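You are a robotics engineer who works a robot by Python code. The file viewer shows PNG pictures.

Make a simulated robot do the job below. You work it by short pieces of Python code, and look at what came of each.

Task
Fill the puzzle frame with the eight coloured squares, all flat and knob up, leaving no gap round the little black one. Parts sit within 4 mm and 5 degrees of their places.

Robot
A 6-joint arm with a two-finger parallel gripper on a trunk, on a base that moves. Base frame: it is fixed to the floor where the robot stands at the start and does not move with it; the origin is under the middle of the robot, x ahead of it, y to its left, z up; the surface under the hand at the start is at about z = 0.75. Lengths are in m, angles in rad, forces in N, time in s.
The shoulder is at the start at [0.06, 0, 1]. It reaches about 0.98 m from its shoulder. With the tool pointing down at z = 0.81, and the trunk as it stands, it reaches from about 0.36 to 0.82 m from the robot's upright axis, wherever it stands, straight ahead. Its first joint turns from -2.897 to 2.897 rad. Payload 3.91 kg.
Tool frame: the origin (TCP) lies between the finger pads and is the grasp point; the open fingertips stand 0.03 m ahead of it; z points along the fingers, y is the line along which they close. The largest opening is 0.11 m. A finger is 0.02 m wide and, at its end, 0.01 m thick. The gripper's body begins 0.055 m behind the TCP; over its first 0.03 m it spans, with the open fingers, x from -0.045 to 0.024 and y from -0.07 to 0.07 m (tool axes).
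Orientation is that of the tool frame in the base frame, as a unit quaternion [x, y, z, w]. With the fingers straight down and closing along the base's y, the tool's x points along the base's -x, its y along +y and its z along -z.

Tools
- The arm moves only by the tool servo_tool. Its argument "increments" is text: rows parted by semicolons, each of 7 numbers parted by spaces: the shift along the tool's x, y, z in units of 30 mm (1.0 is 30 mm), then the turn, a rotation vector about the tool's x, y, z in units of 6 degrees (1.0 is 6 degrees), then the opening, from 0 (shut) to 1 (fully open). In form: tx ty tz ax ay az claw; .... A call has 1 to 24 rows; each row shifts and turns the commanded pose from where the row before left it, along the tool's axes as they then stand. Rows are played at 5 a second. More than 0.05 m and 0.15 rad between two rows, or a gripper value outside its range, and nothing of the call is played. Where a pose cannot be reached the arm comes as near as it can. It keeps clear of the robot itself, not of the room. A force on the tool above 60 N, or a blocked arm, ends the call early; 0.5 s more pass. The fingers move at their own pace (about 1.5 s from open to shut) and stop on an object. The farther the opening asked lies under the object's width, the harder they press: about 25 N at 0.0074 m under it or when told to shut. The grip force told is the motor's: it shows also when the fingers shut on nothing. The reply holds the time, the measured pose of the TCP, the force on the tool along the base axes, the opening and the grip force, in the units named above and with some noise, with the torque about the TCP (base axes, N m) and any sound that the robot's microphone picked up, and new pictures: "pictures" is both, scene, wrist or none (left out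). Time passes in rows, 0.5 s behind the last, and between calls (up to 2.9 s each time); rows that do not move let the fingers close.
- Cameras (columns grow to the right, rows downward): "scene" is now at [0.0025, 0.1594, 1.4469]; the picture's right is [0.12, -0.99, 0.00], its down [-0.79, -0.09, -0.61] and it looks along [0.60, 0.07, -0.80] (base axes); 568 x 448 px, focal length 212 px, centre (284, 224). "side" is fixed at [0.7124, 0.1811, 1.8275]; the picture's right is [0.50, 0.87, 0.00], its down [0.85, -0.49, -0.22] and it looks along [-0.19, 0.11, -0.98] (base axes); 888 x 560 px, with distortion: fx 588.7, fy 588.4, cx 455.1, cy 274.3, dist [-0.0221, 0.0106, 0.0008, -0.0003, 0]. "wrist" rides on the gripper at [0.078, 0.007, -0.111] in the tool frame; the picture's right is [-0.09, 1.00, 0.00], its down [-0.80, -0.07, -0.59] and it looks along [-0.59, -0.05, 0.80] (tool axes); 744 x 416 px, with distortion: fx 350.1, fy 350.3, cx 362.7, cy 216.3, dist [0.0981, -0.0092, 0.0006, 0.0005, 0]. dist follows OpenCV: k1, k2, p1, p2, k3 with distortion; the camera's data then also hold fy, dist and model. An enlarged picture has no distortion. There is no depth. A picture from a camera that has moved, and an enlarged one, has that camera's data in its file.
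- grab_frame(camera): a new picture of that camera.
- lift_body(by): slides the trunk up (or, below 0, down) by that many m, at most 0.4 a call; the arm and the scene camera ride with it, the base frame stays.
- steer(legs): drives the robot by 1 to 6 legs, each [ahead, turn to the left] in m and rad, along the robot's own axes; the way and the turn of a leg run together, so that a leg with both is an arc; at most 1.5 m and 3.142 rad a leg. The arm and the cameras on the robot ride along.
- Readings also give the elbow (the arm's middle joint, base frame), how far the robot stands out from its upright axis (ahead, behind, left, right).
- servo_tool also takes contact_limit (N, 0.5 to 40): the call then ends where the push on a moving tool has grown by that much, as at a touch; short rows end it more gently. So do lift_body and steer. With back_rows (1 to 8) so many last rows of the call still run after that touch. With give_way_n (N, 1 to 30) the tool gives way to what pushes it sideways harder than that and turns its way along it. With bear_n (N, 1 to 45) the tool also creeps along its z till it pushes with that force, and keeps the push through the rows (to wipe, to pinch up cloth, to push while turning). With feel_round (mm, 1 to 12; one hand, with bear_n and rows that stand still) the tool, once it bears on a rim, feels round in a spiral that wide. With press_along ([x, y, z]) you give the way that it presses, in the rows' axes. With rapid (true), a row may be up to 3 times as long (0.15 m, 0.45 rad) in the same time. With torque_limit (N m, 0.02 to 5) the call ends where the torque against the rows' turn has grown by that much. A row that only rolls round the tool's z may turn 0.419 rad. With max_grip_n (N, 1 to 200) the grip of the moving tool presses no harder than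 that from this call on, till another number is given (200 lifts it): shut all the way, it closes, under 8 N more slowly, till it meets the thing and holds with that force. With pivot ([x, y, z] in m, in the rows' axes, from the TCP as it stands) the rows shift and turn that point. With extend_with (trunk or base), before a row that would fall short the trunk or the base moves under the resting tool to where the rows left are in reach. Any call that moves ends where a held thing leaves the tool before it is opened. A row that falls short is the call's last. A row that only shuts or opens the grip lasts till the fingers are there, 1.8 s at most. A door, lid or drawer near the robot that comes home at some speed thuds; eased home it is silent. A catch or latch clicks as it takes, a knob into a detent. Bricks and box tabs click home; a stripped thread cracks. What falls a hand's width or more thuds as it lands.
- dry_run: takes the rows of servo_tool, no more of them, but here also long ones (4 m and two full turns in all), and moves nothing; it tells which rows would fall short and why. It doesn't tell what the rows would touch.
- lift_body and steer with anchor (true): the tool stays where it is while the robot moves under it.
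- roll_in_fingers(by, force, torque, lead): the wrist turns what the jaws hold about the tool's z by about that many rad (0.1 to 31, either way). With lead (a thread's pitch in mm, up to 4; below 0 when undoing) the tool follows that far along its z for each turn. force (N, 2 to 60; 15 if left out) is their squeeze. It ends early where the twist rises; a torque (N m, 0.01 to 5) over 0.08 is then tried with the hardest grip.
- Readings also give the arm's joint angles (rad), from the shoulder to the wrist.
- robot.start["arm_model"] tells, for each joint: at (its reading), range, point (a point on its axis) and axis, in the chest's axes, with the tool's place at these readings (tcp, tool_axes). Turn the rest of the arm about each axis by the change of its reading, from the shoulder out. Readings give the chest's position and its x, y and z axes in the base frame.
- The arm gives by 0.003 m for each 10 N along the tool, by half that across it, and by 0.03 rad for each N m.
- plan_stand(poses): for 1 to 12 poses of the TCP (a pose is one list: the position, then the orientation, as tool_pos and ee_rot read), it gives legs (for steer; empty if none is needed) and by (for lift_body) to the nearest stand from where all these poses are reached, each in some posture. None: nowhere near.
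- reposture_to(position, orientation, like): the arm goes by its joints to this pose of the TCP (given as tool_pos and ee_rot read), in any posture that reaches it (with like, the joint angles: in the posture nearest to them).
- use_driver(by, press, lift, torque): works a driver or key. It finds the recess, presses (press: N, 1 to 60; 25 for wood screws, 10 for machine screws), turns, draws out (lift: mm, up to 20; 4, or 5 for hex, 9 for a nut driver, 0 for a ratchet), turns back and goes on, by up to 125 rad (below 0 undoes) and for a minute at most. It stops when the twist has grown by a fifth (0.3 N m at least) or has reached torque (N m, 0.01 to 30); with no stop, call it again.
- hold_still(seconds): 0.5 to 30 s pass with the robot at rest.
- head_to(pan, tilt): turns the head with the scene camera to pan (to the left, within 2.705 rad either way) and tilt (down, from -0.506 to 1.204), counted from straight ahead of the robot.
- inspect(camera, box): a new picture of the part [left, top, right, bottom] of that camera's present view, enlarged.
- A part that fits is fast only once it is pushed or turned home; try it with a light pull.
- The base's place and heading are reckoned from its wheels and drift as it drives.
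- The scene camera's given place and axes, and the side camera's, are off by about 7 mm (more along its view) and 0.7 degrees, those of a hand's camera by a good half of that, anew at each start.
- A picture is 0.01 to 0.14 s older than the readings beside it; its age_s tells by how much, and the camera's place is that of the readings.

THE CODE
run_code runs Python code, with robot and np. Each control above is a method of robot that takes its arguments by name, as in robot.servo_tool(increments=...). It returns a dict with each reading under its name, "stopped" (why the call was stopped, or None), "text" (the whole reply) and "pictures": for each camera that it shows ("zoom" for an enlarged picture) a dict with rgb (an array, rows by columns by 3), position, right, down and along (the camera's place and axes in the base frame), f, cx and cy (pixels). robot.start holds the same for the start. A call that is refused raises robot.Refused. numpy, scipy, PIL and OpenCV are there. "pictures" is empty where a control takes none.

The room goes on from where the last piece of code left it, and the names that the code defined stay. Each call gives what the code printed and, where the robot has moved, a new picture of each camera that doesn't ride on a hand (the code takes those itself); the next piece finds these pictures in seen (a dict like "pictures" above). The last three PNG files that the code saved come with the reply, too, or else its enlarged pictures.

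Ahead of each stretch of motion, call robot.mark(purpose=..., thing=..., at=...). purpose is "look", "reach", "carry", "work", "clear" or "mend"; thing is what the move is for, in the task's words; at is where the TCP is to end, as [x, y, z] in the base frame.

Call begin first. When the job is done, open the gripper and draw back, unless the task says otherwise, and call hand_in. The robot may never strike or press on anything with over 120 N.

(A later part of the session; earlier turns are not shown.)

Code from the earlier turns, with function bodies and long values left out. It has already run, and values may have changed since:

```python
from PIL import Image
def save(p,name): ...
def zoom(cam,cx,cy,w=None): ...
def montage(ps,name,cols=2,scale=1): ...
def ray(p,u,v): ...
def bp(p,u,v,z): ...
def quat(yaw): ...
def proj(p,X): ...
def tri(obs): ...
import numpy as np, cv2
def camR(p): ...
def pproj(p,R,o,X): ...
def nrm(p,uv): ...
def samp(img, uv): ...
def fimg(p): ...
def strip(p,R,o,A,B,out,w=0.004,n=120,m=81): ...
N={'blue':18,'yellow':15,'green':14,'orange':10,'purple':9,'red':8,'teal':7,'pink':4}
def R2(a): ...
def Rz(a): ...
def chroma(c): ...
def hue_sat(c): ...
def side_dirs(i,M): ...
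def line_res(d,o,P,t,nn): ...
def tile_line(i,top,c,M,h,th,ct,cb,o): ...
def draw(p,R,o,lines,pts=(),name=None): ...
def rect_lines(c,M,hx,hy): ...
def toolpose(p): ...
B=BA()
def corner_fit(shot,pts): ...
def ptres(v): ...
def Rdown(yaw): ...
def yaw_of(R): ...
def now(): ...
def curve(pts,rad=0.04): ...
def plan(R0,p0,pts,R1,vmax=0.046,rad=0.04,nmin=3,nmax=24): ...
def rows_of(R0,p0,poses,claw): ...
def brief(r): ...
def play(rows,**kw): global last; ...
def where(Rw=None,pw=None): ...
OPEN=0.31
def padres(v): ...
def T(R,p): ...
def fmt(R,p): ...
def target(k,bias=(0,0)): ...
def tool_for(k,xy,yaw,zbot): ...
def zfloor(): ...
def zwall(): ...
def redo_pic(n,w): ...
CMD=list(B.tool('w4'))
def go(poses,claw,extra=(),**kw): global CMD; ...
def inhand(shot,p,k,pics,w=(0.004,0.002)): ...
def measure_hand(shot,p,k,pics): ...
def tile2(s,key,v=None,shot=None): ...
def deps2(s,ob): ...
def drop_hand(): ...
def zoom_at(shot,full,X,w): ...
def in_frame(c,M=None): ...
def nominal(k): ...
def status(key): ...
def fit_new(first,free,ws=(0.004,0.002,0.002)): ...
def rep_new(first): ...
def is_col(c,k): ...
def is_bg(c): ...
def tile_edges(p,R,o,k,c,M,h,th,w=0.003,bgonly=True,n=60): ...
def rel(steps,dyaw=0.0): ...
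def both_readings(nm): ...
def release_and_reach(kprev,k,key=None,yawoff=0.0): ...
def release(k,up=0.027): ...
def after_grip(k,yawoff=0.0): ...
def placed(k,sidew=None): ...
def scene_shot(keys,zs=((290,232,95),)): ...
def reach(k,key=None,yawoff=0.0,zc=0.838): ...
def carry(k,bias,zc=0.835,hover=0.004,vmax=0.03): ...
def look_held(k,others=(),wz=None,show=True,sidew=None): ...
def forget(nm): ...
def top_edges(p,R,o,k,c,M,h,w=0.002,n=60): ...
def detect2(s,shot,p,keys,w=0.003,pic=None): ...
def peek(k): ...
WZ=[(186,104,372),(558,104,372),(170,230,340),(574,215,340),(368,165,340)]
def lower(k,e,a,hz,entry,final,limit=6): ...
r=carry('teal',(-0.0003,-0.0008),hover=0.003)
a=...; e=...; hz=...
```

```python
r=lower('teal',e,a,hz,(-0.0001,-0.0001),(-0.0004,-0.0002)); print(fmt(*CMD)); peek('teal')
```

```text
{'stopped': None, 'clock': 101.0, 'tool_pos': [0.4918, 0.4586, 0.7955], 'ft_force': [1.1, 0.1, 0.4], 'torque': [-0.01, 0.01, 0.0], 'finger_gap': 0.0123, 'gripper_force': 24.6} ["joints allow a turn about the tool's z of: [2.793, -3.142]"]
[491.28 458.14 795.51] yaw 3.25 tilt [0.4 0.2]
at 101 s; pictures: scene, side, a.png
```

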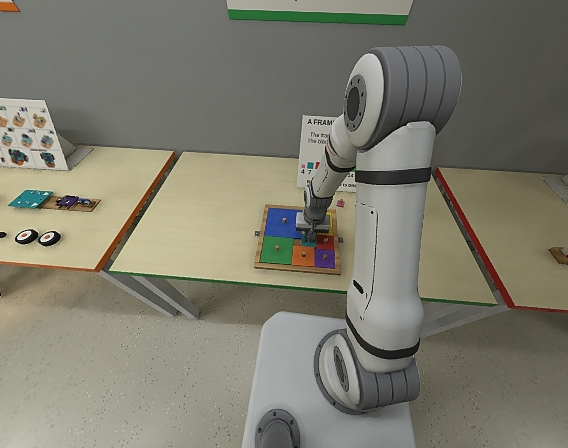

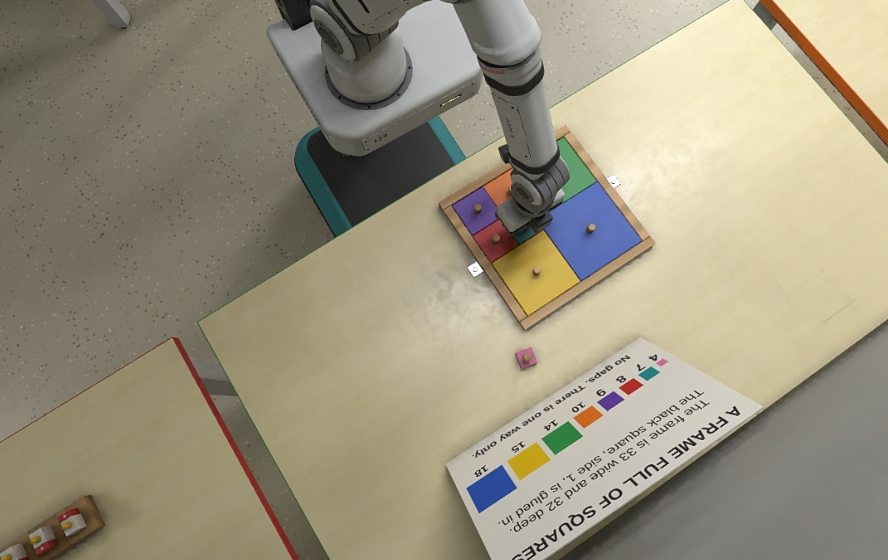

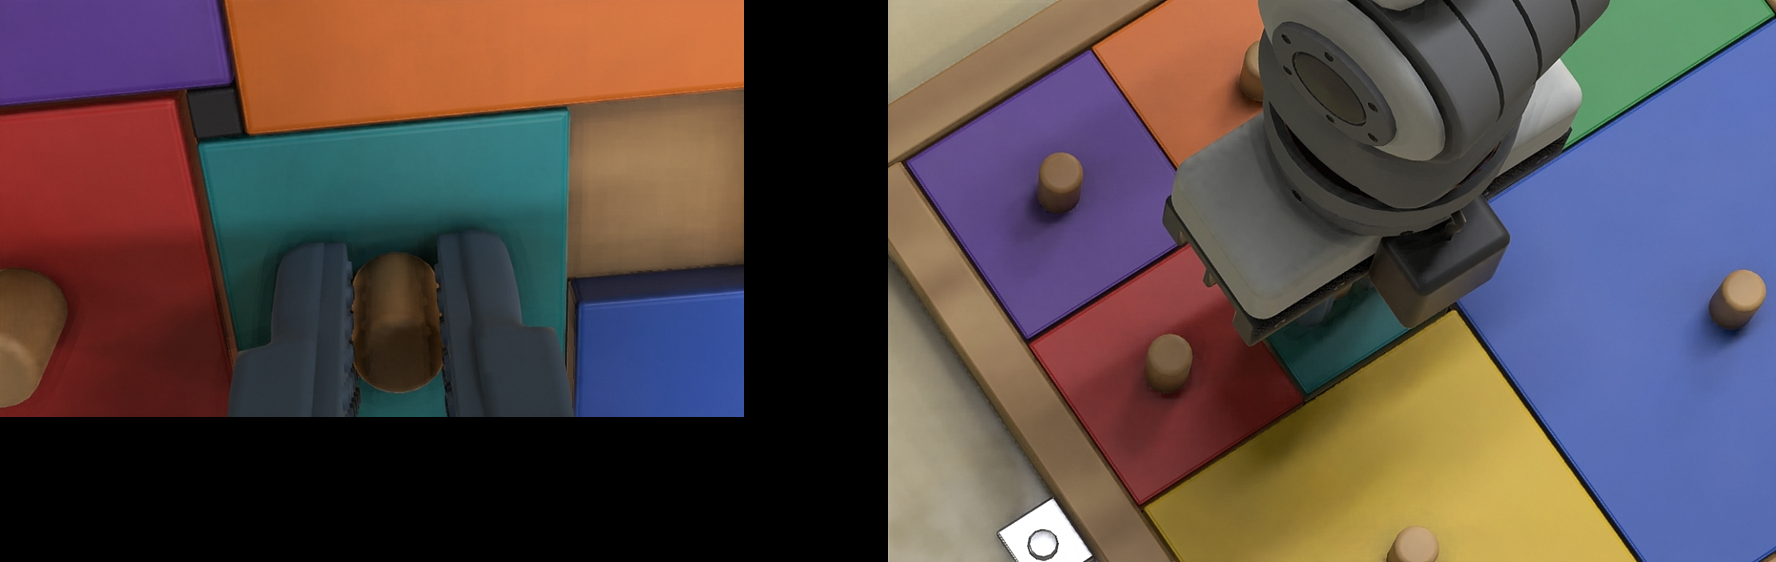

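```python
def reach(k,key=None,yawoff=0.0,zc=0.838,tip=0.031):
    q=B.v[key or k]; goal=np.array([q[0],q[1],B.v['zt'][0]+B.v['th'][0]+tip]); Rg=Rdown(q[2]+yawoff); p0=CMD[1].copy()
    d=q[:2]-p0[:2]; d=d/np.linalg.norm(d)
    mid=plan(CMD[0],p0,[[p0[0]+0.03*d[0],p0[1]+0.03*d[1],zc],[q[0],q[1],zc],[q[0],q[1],0.813]],Rg,rad=0.03,vmax=0.045)
    poses=mid[:-1]+[(Rg,np.array([q[0],q[1],z])) for z in (0.809,0.800,0.794,goal[2])]
    t=robot.dry_run(increments='; '.join(rows_of(*CMD,poses,OPEN)))['text']
    if t!='every row is in reach': print(t); return None
    robot.mark(purpose='reach',thing=k+' square',at=[float(x) for x in goal])
    return go(poses,OPEN,['0 0 0 0 0 0 0'])
r=release('teal')
if r['stopped'] is None: r=reach('pink',tip=0.032)
if r is not None: montage([after_grip('pink'),placed('teal')],'a.png')
```

```text
{'stopped': None, 'clock': 102.7, 'tool_pos': [0.4928, 0.4592, 0.8225], 'ft_force': [-0.3, 0.9, 0.0], 'torque': [-0.02, 0.0, 0.0], 'finger_gap': 0.0337, 'gripper_force': 0.0} ["joints allow a turn about the tool's z of: [2.793, -3.142]"]
{'stopped': None, 'clock': 106.2, 'tool_pos': [0.7096, 0.3352, 0.7912], 'ft_force': [-0.4, 0.2, 1.0], 'torque': [0.0, -0.01, -0.03], 'finger_gap': 0.0129, 'gripper_force': 25.0} ["joints allow a turn about the tool's z of: [2.793, -3.142]"]
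 pic 114 w23 pin1t(-0.01,+0.00) pin2b(+0.02,+0.00) pin3t(+0.00,-0.00)
pink@hand [ 8.200e-01 -5.000e-02  3.158e+01 -5.000e-02 -1.000e-02  3.800e+00] +- [ 0.32  0.15  0.51  5.97  6.   13.6 ]
[709.58 334.81 791.02] yaw -10.02 tilt [-3.7  4.1] | cmd [708.88 335.79 791.02] yaw -9.84 tilt [0. 0.]
 pic 115 side tea0t(+0.01,-0.02) tea1t(-0.01,+0.01)
teal@in off place (far,left) mm [-0.65  0.06] deg -0.28 above floor 0.0 tilt [0. 0.]
at 106 s; pictures: scene, side, a.png
```

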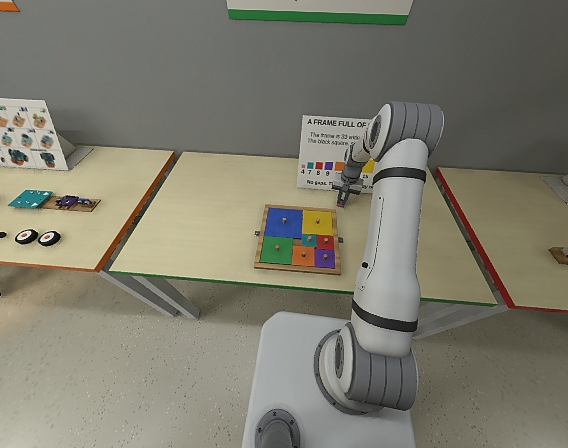

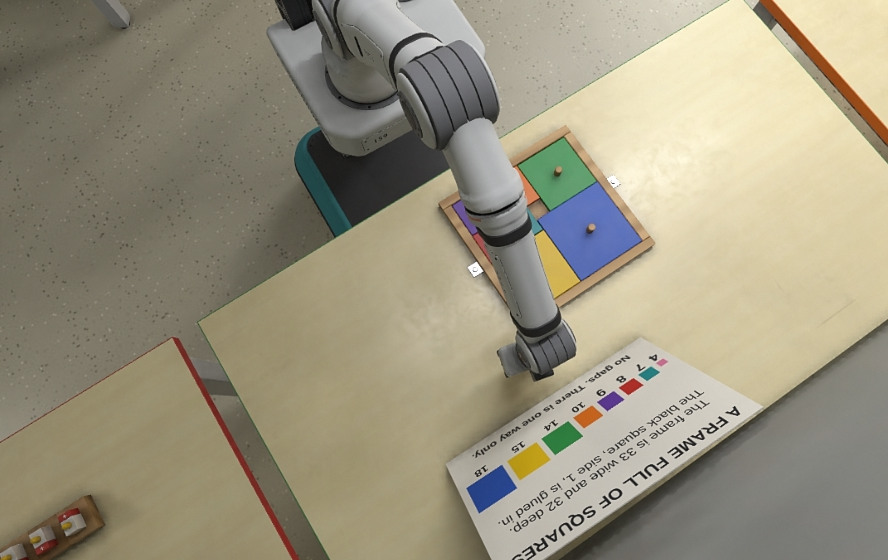

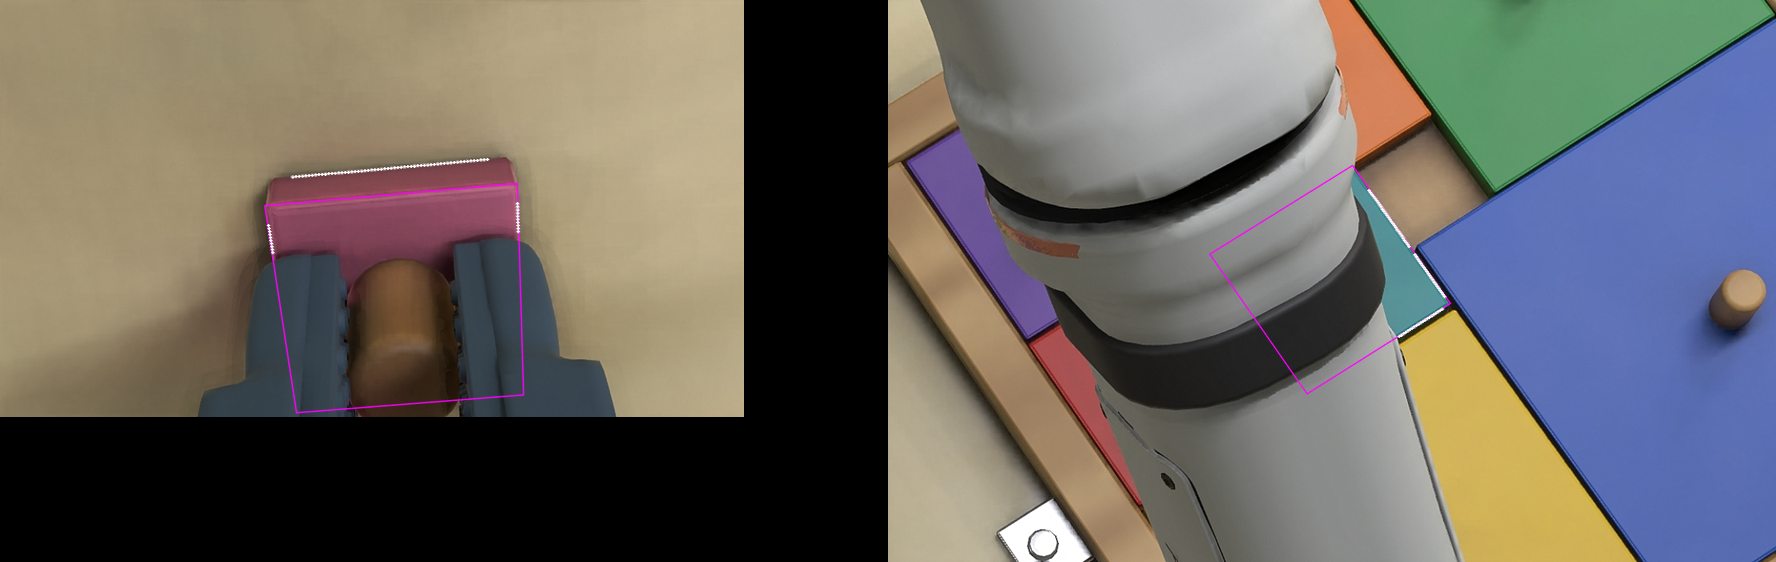

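```python
B.prior['pink@hand']=(B.v['pink@hand'].copy(),np.array([0.0002,0.0001,0.0002,0.003,0.003,0.006]))
r=carry('pink',(-0.0003,-0.0006),hover=0.003)
if r['stopped'] is None: e,a,hz=look_held('pink',['blue@in','yellow@in','green@in','purple@in','orange@in','red@in','teal@in'],wz=[(186,104,372),(558,104,372),(170,230,340),(574,215,340),(368,155,200)])
```

```text
{'stopped': None, 'clock': 110.1, 'tool_pos': [0.4793, 0.5012, 0.8074], 'ft_force': [0.0, 0.3, -0.7], 'torque': [-0.01, -0.01, 0.0], 'finger_gap': 0.0128, 'gripper_force': 25.3} ["joints allow a turn about the tool's z of: [2.618, -3.316]"]
 pic 116 w24 fra3o(-0.13,-0.18) bla3t(+1.18,+1.21) pin2b(+0.12,-0.01) pur0t(-0.39,-0.08) pur1t(-0.29,-0.04) pur3t(+0.02,+0.33) ora0t(-0.15,+0.01) ora3t(-0.02,+0.03) red1t(-0.01,+0.05) red2t(-0.13,-0.28) red3t(-0.03,-0.06) tea2t(-0.12,-0.31) tea3t(+0.17,+0.15)
 pic 117 w24 fra1o(-0.12,-0.10) pin1t(+0.22,+0.11) pin2b(+0.07,+0.09) blu1t(+0.19,+0.18) gre0t(+0.01,-0.05) gre1t(-0.05,-0.07) gre3t(-0.15,-0.20) ora0t(+0.04,-0.04) ora1t(+0.05,+0.02)
 pic 118 w24 fra3o(-0.17,-0.20) bla3t(+1.17,+1.23) yel3t(-0.01,-0.05) pur0t(-0.39,-0.34) ora0t(-0.11,-0.10) red0t(+0.12,+0.09) red1t(-0.09,+0.08) red2t(-0.19,-0.29) red3t(-0.05,-0.05) tea0t(+0.37,+0.37) tea2t(-0.18,-0.32) tea3t(+0.15,+0.15)
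 pic 119 w24 fra1o(-0.13,-0.11) pin1t(+0.25,+0.08) pin2b(+0.15,+0.05) blu1t(+0.18,+0.15) gre0t(+0.01,-0.06) gre1t(-0.08,-0.06) gre3t(-0.16,-0.35)
 pic 120 w24 pin1t(+0.23,+0.13) pin2b(+0.06,-0.07) gre0t(+0.05,-0.07) gre3t(-0.13,-0.34) ora0t(-0.18,+0.09) ora1t(+0.04,+0.04) tea2t(-0.12,-0.26)
 pic 121 side 
s_w24 [ 1.22  0.68 -1.11 -0.1   0.09  0.13] +- [0.06 0.07 0.06 0.54 0.93 0.49]
pink@hand [ 0.97  0.38 31.5   0.63  0.37 -9.97] +- [0.12 0.06 0.19 2.98 3.   4.78]
[479.5  501.3  808.68] yaw 2.80 tilt [-5.2  5.4] | cmd [478.79 501.6  808.26] yaw 3.12 tilt [-0.  0.]
pink@hand off place (far,left) mm [ 0.09 -0.32] deg -1.11 above floor 12.08 tilt [ 5.6 -6. ]
at 110 s; pictures: scene, side, a.png
```

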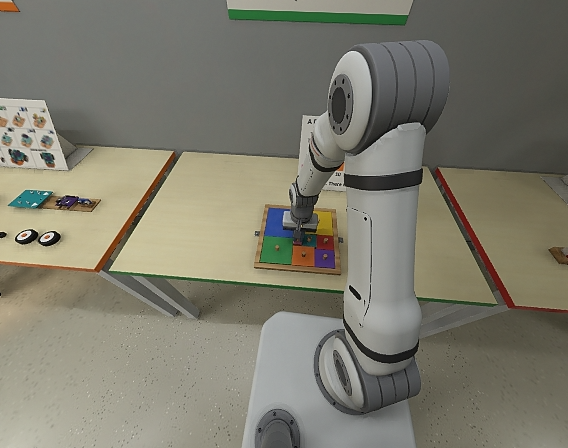

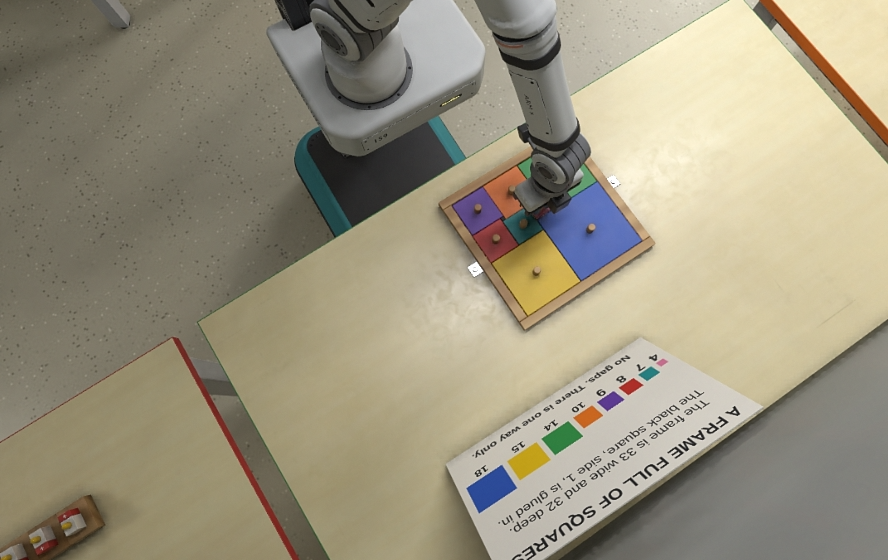

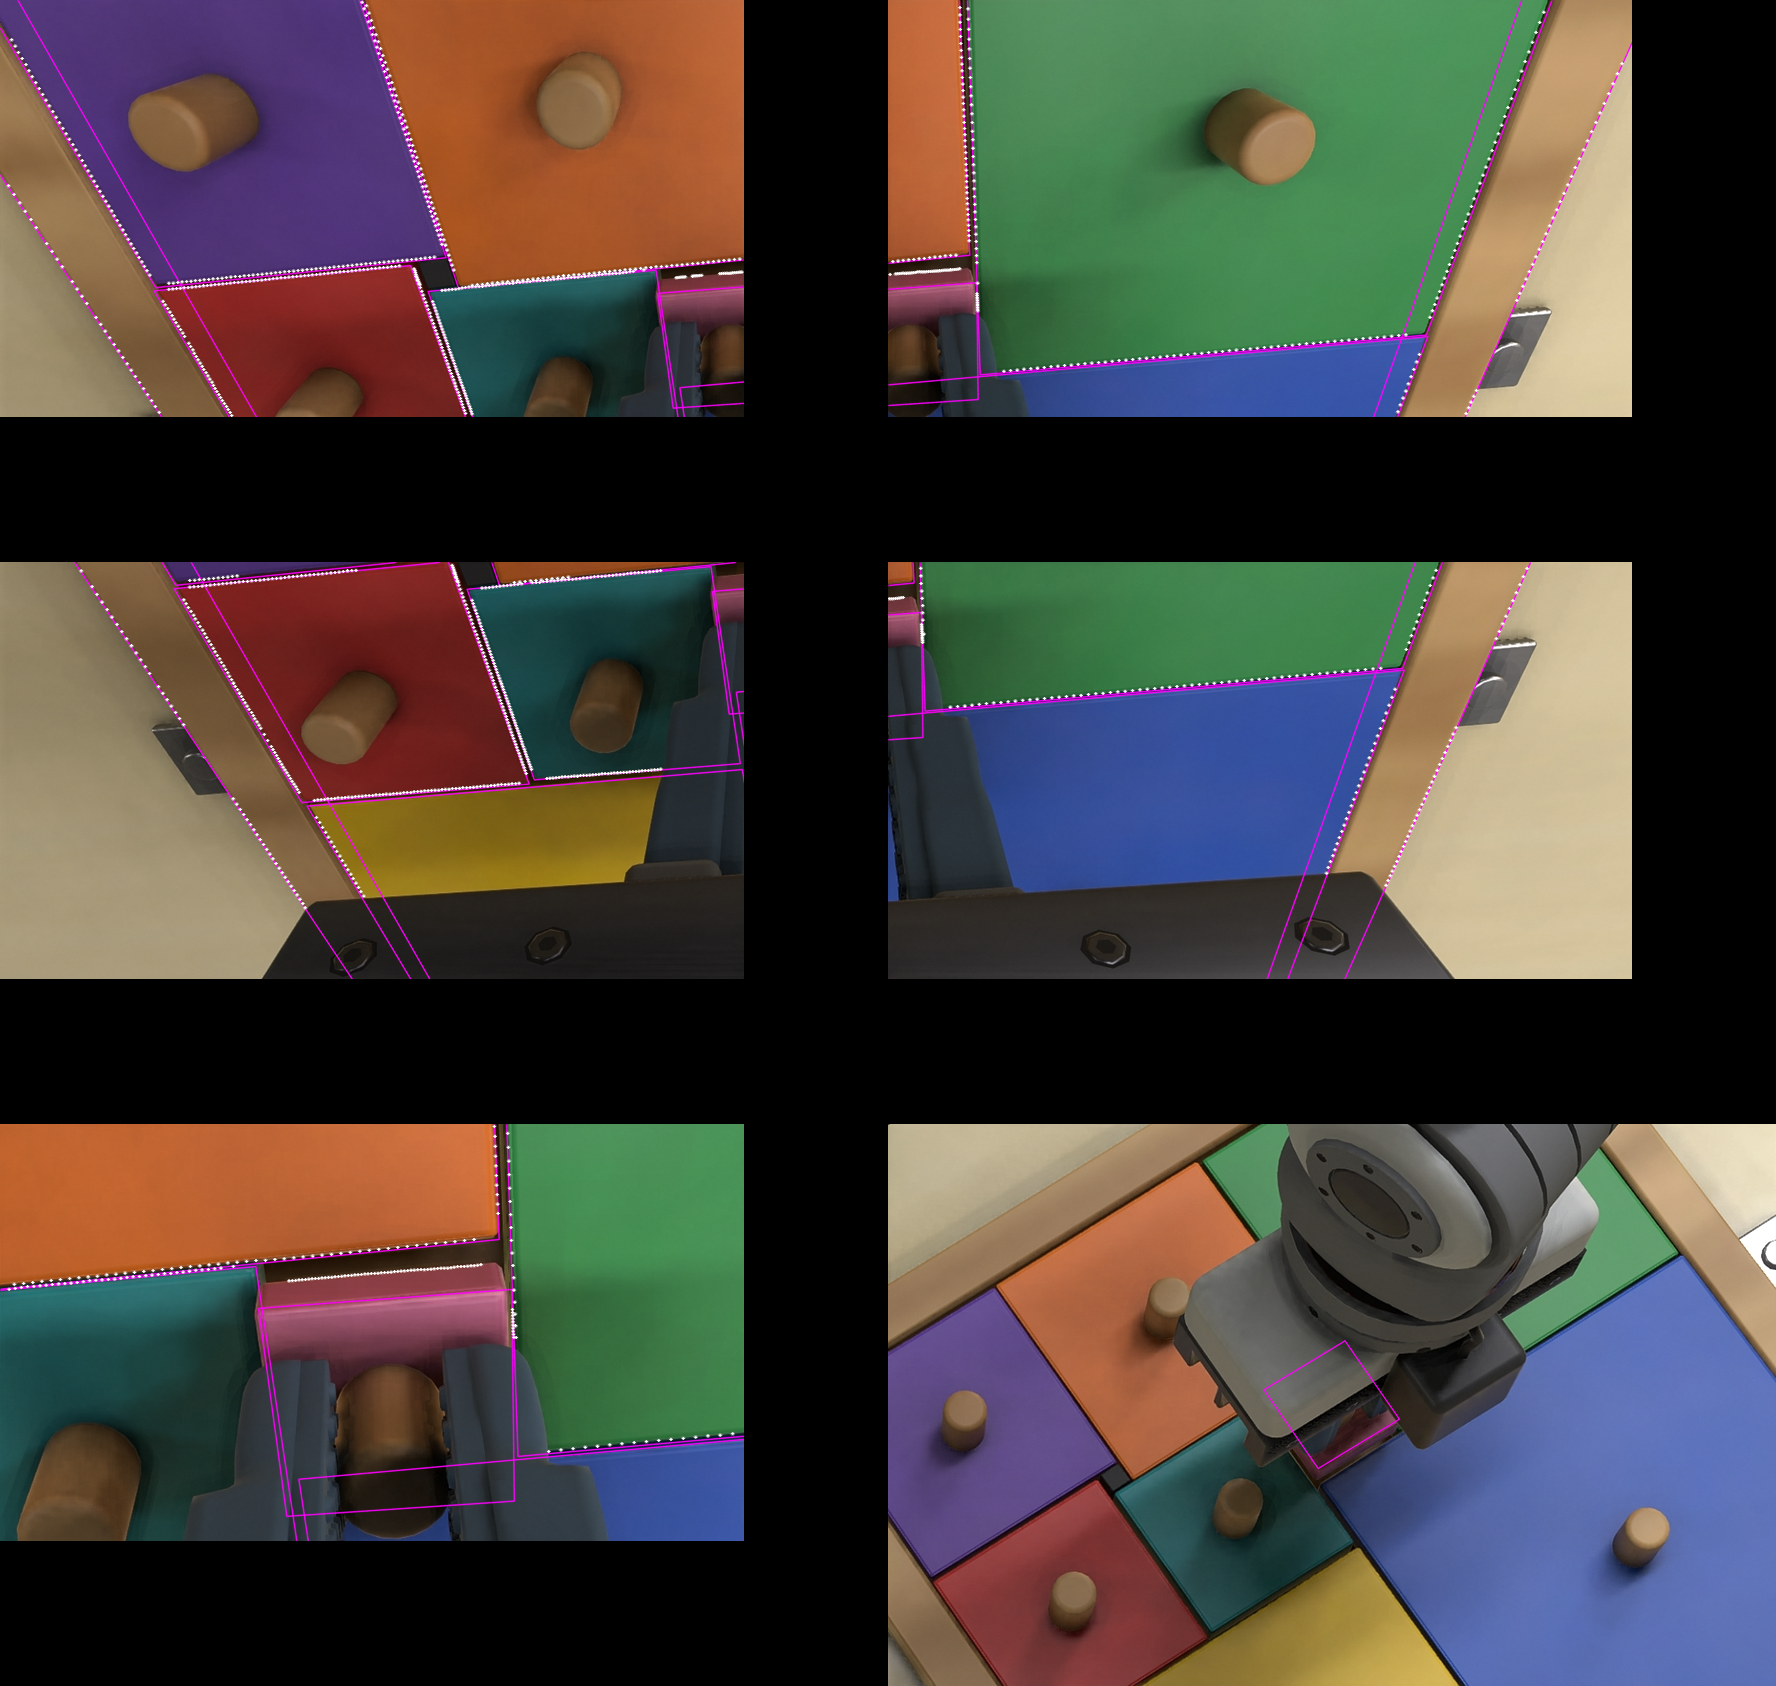

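```python
B.v['pink@hand']=B.prior['pink@hand'][0].copy(); e,a,hz=status('pink@hand')
r=lower('pink',e,a,hz,(-0.00015,-0.0001),(-0.0002,-0.0001),limit=5); print(fmt(*CMD)); peek('pink')
```

```text
pink@hand off place (far,left) mm [ 0.24 -0.75] deg -0.32 above floor 12.0 tilt [ 5.2 -5.4]
{'stopped': None, 'clock': 111.5, 'tool_pos': [0.4796, 0.5019, 0.797], 'ft_force': [0.5, -1.6, 3.4], 'torque': [-0.03, 0.07, 0.01], 'finger_gap': 0.0128, 'gripper_force': 25.0} ["joints allow a turn about the tool's z of: [2.618, -3.316]"]
[478.32 502.22 796.06] yaw 3.44 tilt [-0.  0.]
at 112 s; pictures: scene, side, a.png
```

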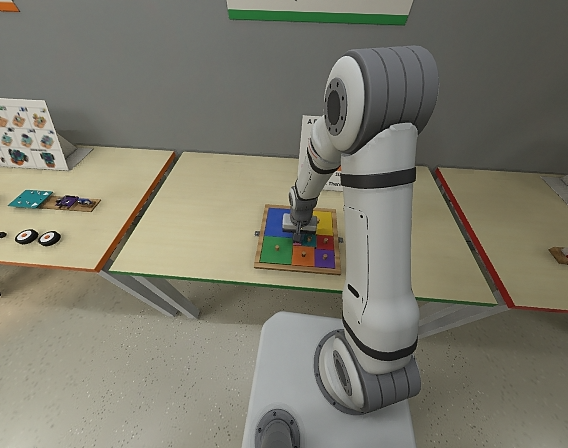

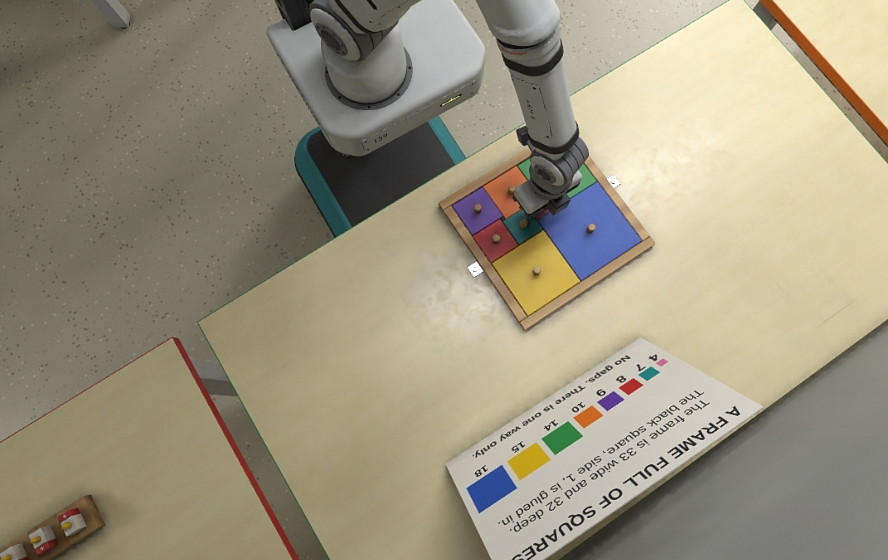

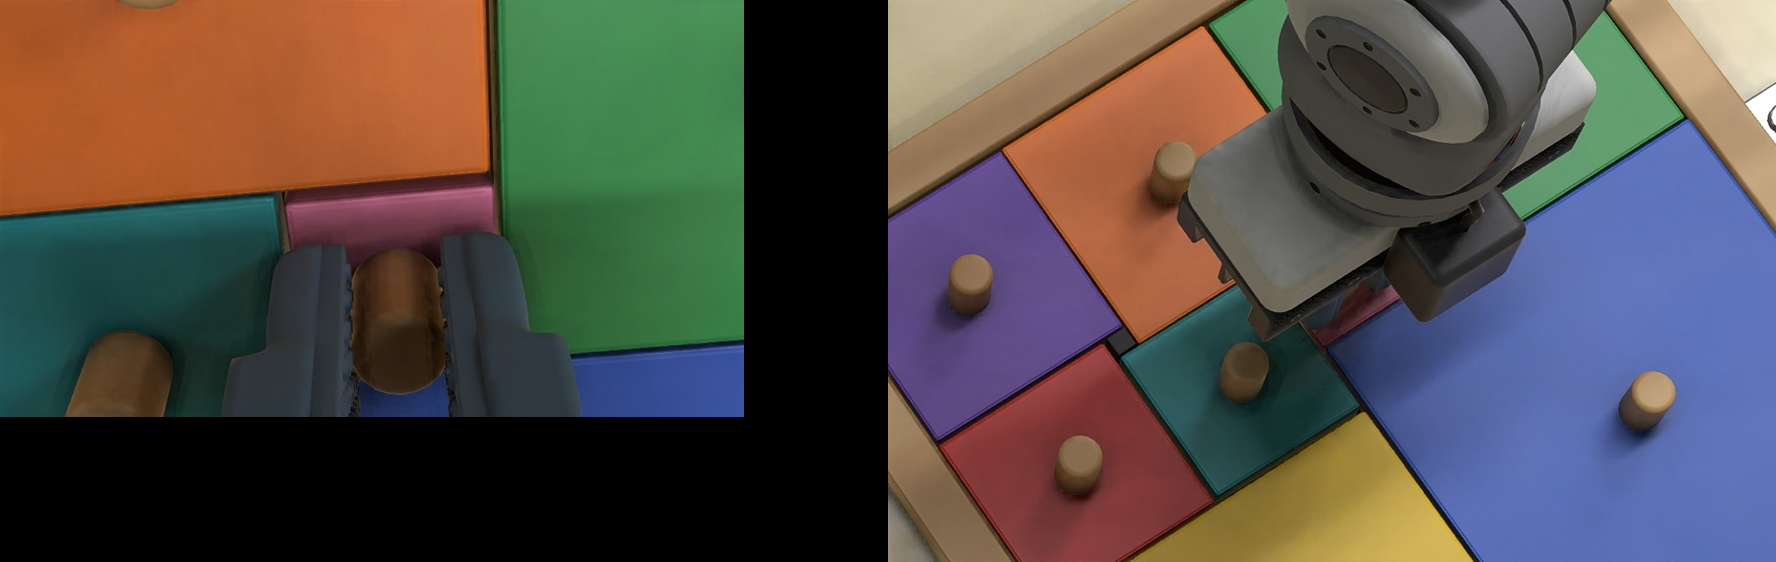

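```python
p0=CMD[1].copy(); end=np.array([0.42,0.55,1.04])
up=[(CMD[0],p0+[0,0,z]) for z in (0,0.007,0.019,0.04)]
rest=plan(CMD[0],up[-1][1],[p0+[0,0,0.11],end],CMD[0],rad=0.05,vmax=0.045)[1:]
poses=up+rest; claw=[OPEN]*4+list(np.interp(np.arange(len(rest)),[0,len(rest)-2],[0.45,1.0]))
print(np.array([p for R,p in poses]).round(3),robot.dry_run(increments='; '.join(rows_of(*CMD,poses,claw)))['text'])
robot.mark(purpose='clear',thing='pink square',at=[float(x) for x in end])
r=go(poses,claw)
drop_hand(); B.obs=[ob for ob in B.obs if '@in' not in ob['key']]
for k in N: placed(k)
zs=zoom('side',547,228,340); zc=zoom('scene',298,240,105); zw=zoom('wrist',325,125,440)
save(zs,'a.png'); Image.fromarray(cv2.resize(zc['rgb'],None,fx=2,fy=2,interpolation=cv2.INTER_CUBIC)).save('b.png'); save(zw,'c.png')
```

```text
[[0.478 0.502 0.796]
 [0.478 0.502 0.803]
 [0.478 0.502 0.815]
 [0.478 0.502 0.836]
 [0.478 0.502 0.863]
 [0.475 0.505 0.894]
 [0.465 0.513 0.931]
 [0.452 0.524 0.967]
 [0.438 0.535 0.998]
 [0.428 0.543 1.021]
 [0.422 0.548 1.035]
 [0.42  0.55  1.04 ]] every row is in reach
{'stopped': None, 'clock': 114.7, 'tool_pos': [0.4209, 0.5515, 1.0406], 'ft_force': [0.9, 0.0, -0.2], 'torque': [-0.01, -0.01, 0.01], 'finger_gap': 0.1099, 'gripper_force': 0.1} ["joints allow a turn about the tool's z of: [2.443, -3.491]"]
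 pic 122 side blu0t(-0.42,-0.34) blu1t(-0.08,-0.09) blu2t(-0.11,-0.14) blu3t(-0.26,-0.21)
blue@in off place (far,left) mm [0.49 0.57] deg 0.06 above floor 0.0 tilt [0. 0.]
 pic 123 side yel0t(-0.19,-0.21) yel1t(-0.05,-0.02) yel2t(-0.06,-0.07) yel3t(-0.08,-0.12)
yellow@in off place (far,left) mm [0.34 0.37] deg 0.12 above floor 0.0 tilt [0. 0.]
 pic 124 side gre0t(-0.23,-0.25) gre1t(-0.08,-0.06) gre2t(-0.10,-0.06) gre3t(-0.11,-0.32)
green@in off place (far,left) mm [ 0.89 -0.11] deg 0.07 above floor 0.0 tilt [0. 0.]
 pic 125 side ora0t(-0.17,-0.22) ora1t(-0.04,-0.04) ora2t(-0.07,-0.06) ora3t(-0.12,-0.12)
orange@in off place (far,left) mm [ 0.25 -0.41] deg 0.07 above floor 0.0 tilt [0. 0.]
 pic 126 side pur0t(-0.24,-0.23) pur1t(-0.04,-0.09) pur2t(-0.10,-0.05) pur3t(-0.19,-0.21)
purple@in off place (far,left) mm [0.41 0.11] deg -0.11 above floor 0.0 tilt [0. 0.]
 pic 127 side red0t(-0.21,-0.25) red1t(-0.07,-0.06) red2t(-0.09,-0.06) red3t(-0.15,-0.25)
red@in off place (far,left) mm [ 0.4 -0.4] deg 0.04 above floor 0.0 tilt [0. 0.]
 pic 128 side tea0t(-0.24,-0.24) tea1t(-0.06,-0.04) tea2t(-0.07,-0.08) tea3t(-0.12,-0.18)
teal@in off place (far,left) mm [-0.37  0.07] deg -0.15 above floor 0.0 tilt [0. 0.]
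 pic 129 side pin0t(-0.04,-0.11) pin1t(-0.05,+0.03) pin2t(+0.00,-0.06) pin3t(-0.02,-0.03)
pink@in off place (far,left) mm [1.05 0.32] deg 0.17 above floor 0.0 tilt [0. 0.]
at 115 s; pictures: scene, side, a.png, b.png, c.png
```

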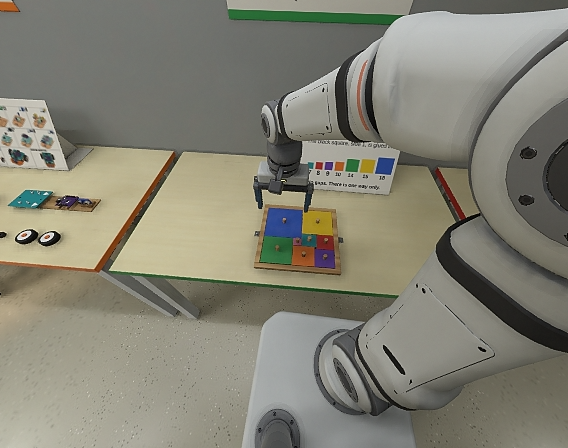

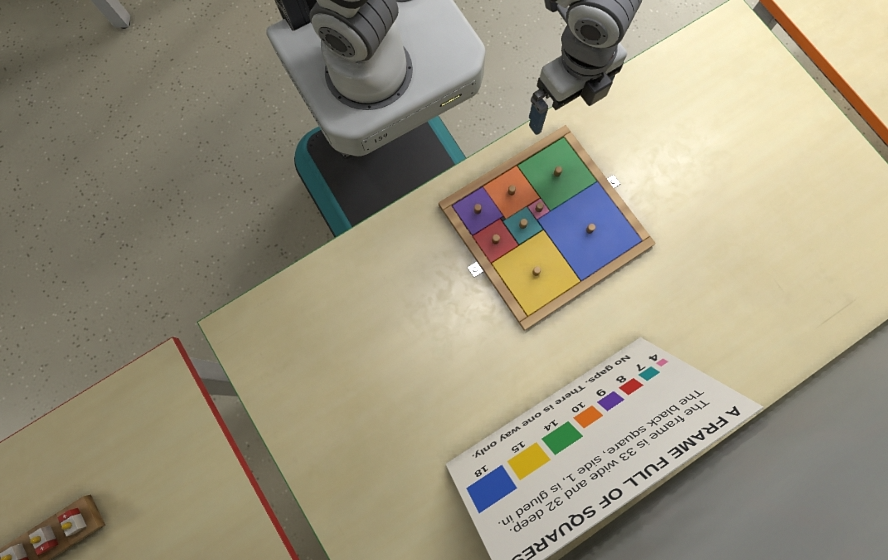

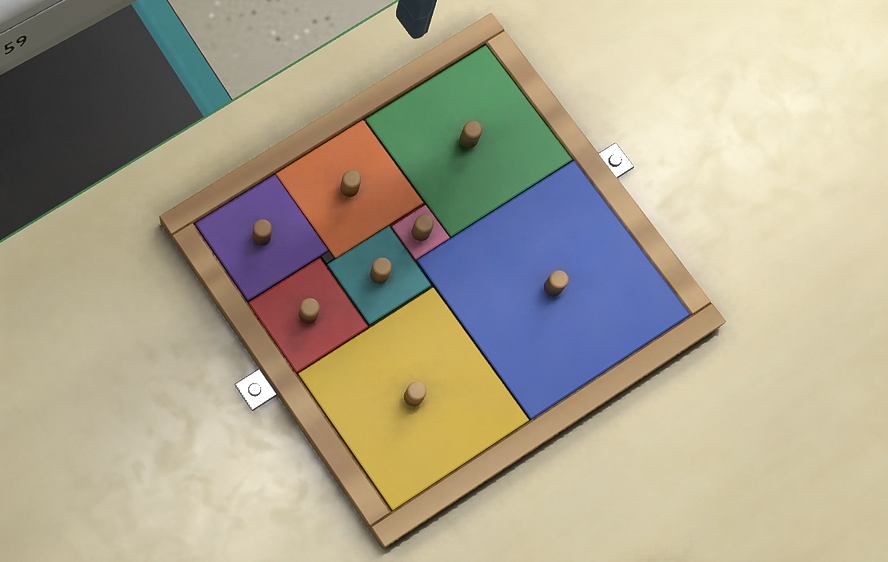

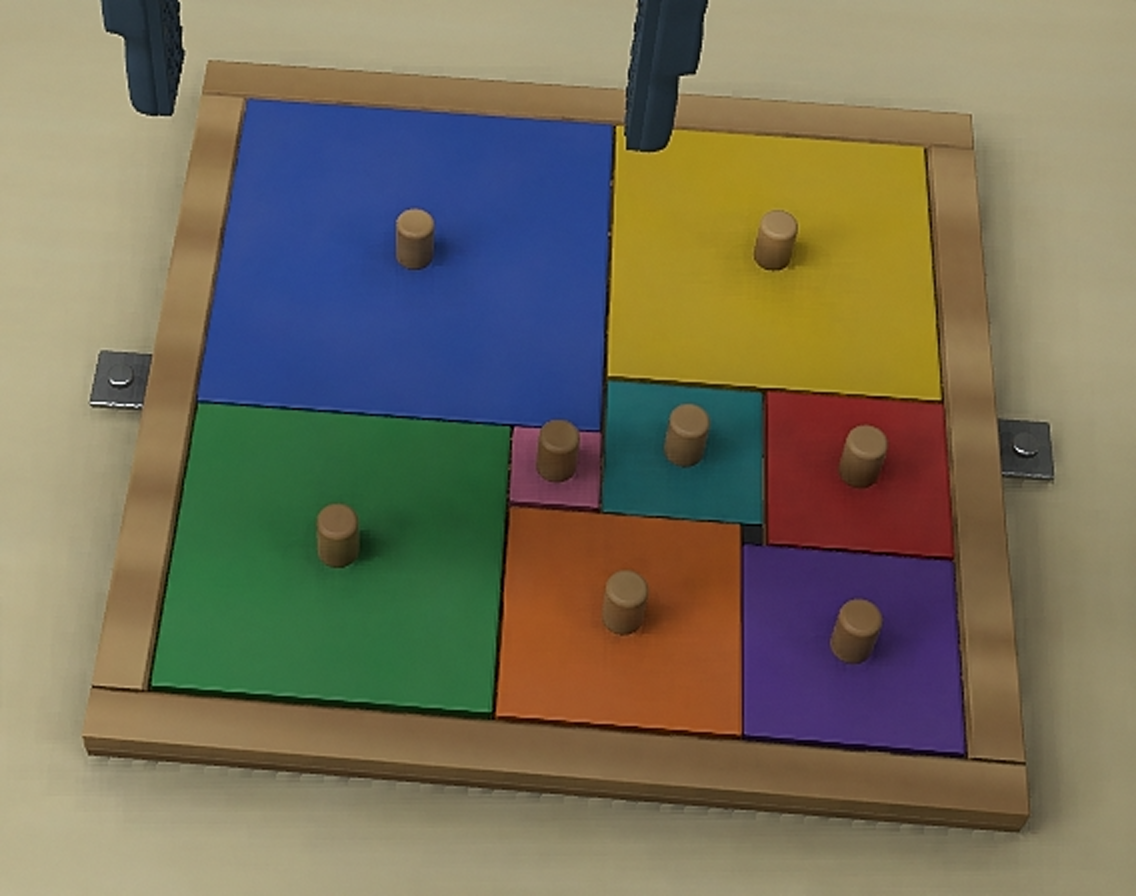

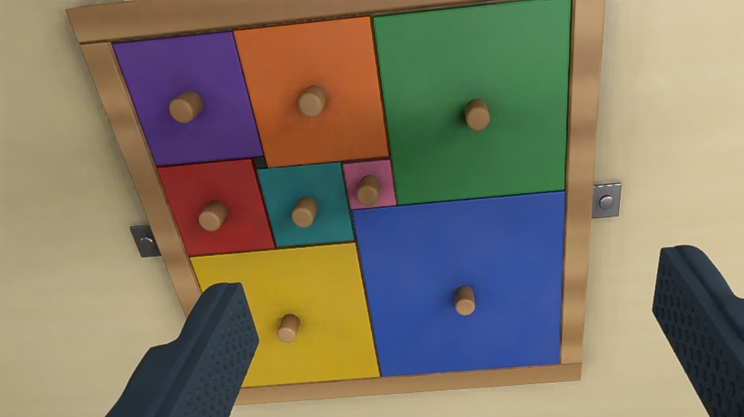

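```python
keys=['frame']+[k+'@in' for k in N]
nm,first=scene_shot(keys,((298,240,100),))
fit_new(first,['s_'+nm],ws=(0.004,0.003,0.002,0.0015)); rep_new(first)
print('largest edge misfit against flat-on-floor model, mm:',max(abs(B.ores(ob,B.v,{})[0]).max() for ob in B.obs if ob['pic']==first)*1e3)
```

```text
pic 130 c25 fra0o(-0.07,-0.21) fra1o(-0.17,-0.05) fra3o(+0.12,-0.05) blu0t(+0.11,+0.15) blu1t(+0.24,+0.25) blu3t(-0.27,+0.11) yel0t(+0.08,+0.05) yel1t(+0.11,+0.20) yel3t(-0.05,-0.04) gre0t(+0.01,-0.10) gre1t(-0.01,+0.03) gre2t(+0.06,+0.01) gre3t(-0.21,+0.34) ora0t(-0.02,+0.01) ora1t(+0.17,+0.05) ora2t(+0.02,-0.03) ora3t(+0.07,-0.04) pur0t(-0.01,+0.02) pur1t(-0.15,+0.03) pur2t(-0.05,-0.05) pur3t(-0.30,-0.04) red0t(-0.15,-0.06) red1t(-0.06,-0.12) red3t(-0.08,-0.23) tea0t(+0.04,+0.03) tea1t(-0.24,-0.03) tea3t(+0.46,+0.34) pin0t(-0.00,+0.09) pin1t(-0.08,+0.13) pin3t(+0.08,+0.17)
largest edge misfit against flat-on-floor model, mm: 0.4576760042482194
at 115 s; pictures: 294_zoom.png
```

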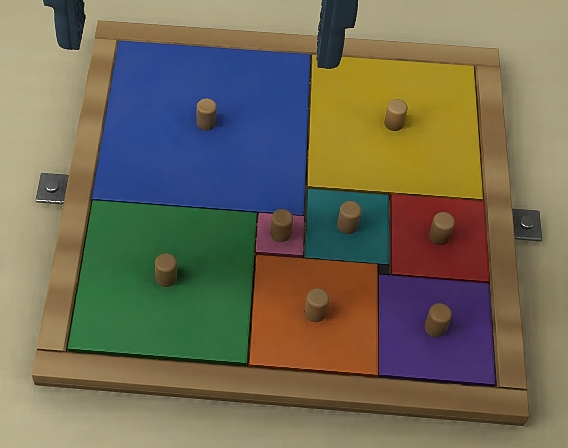

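Request:
hand_in()

```text
Handed in.
```

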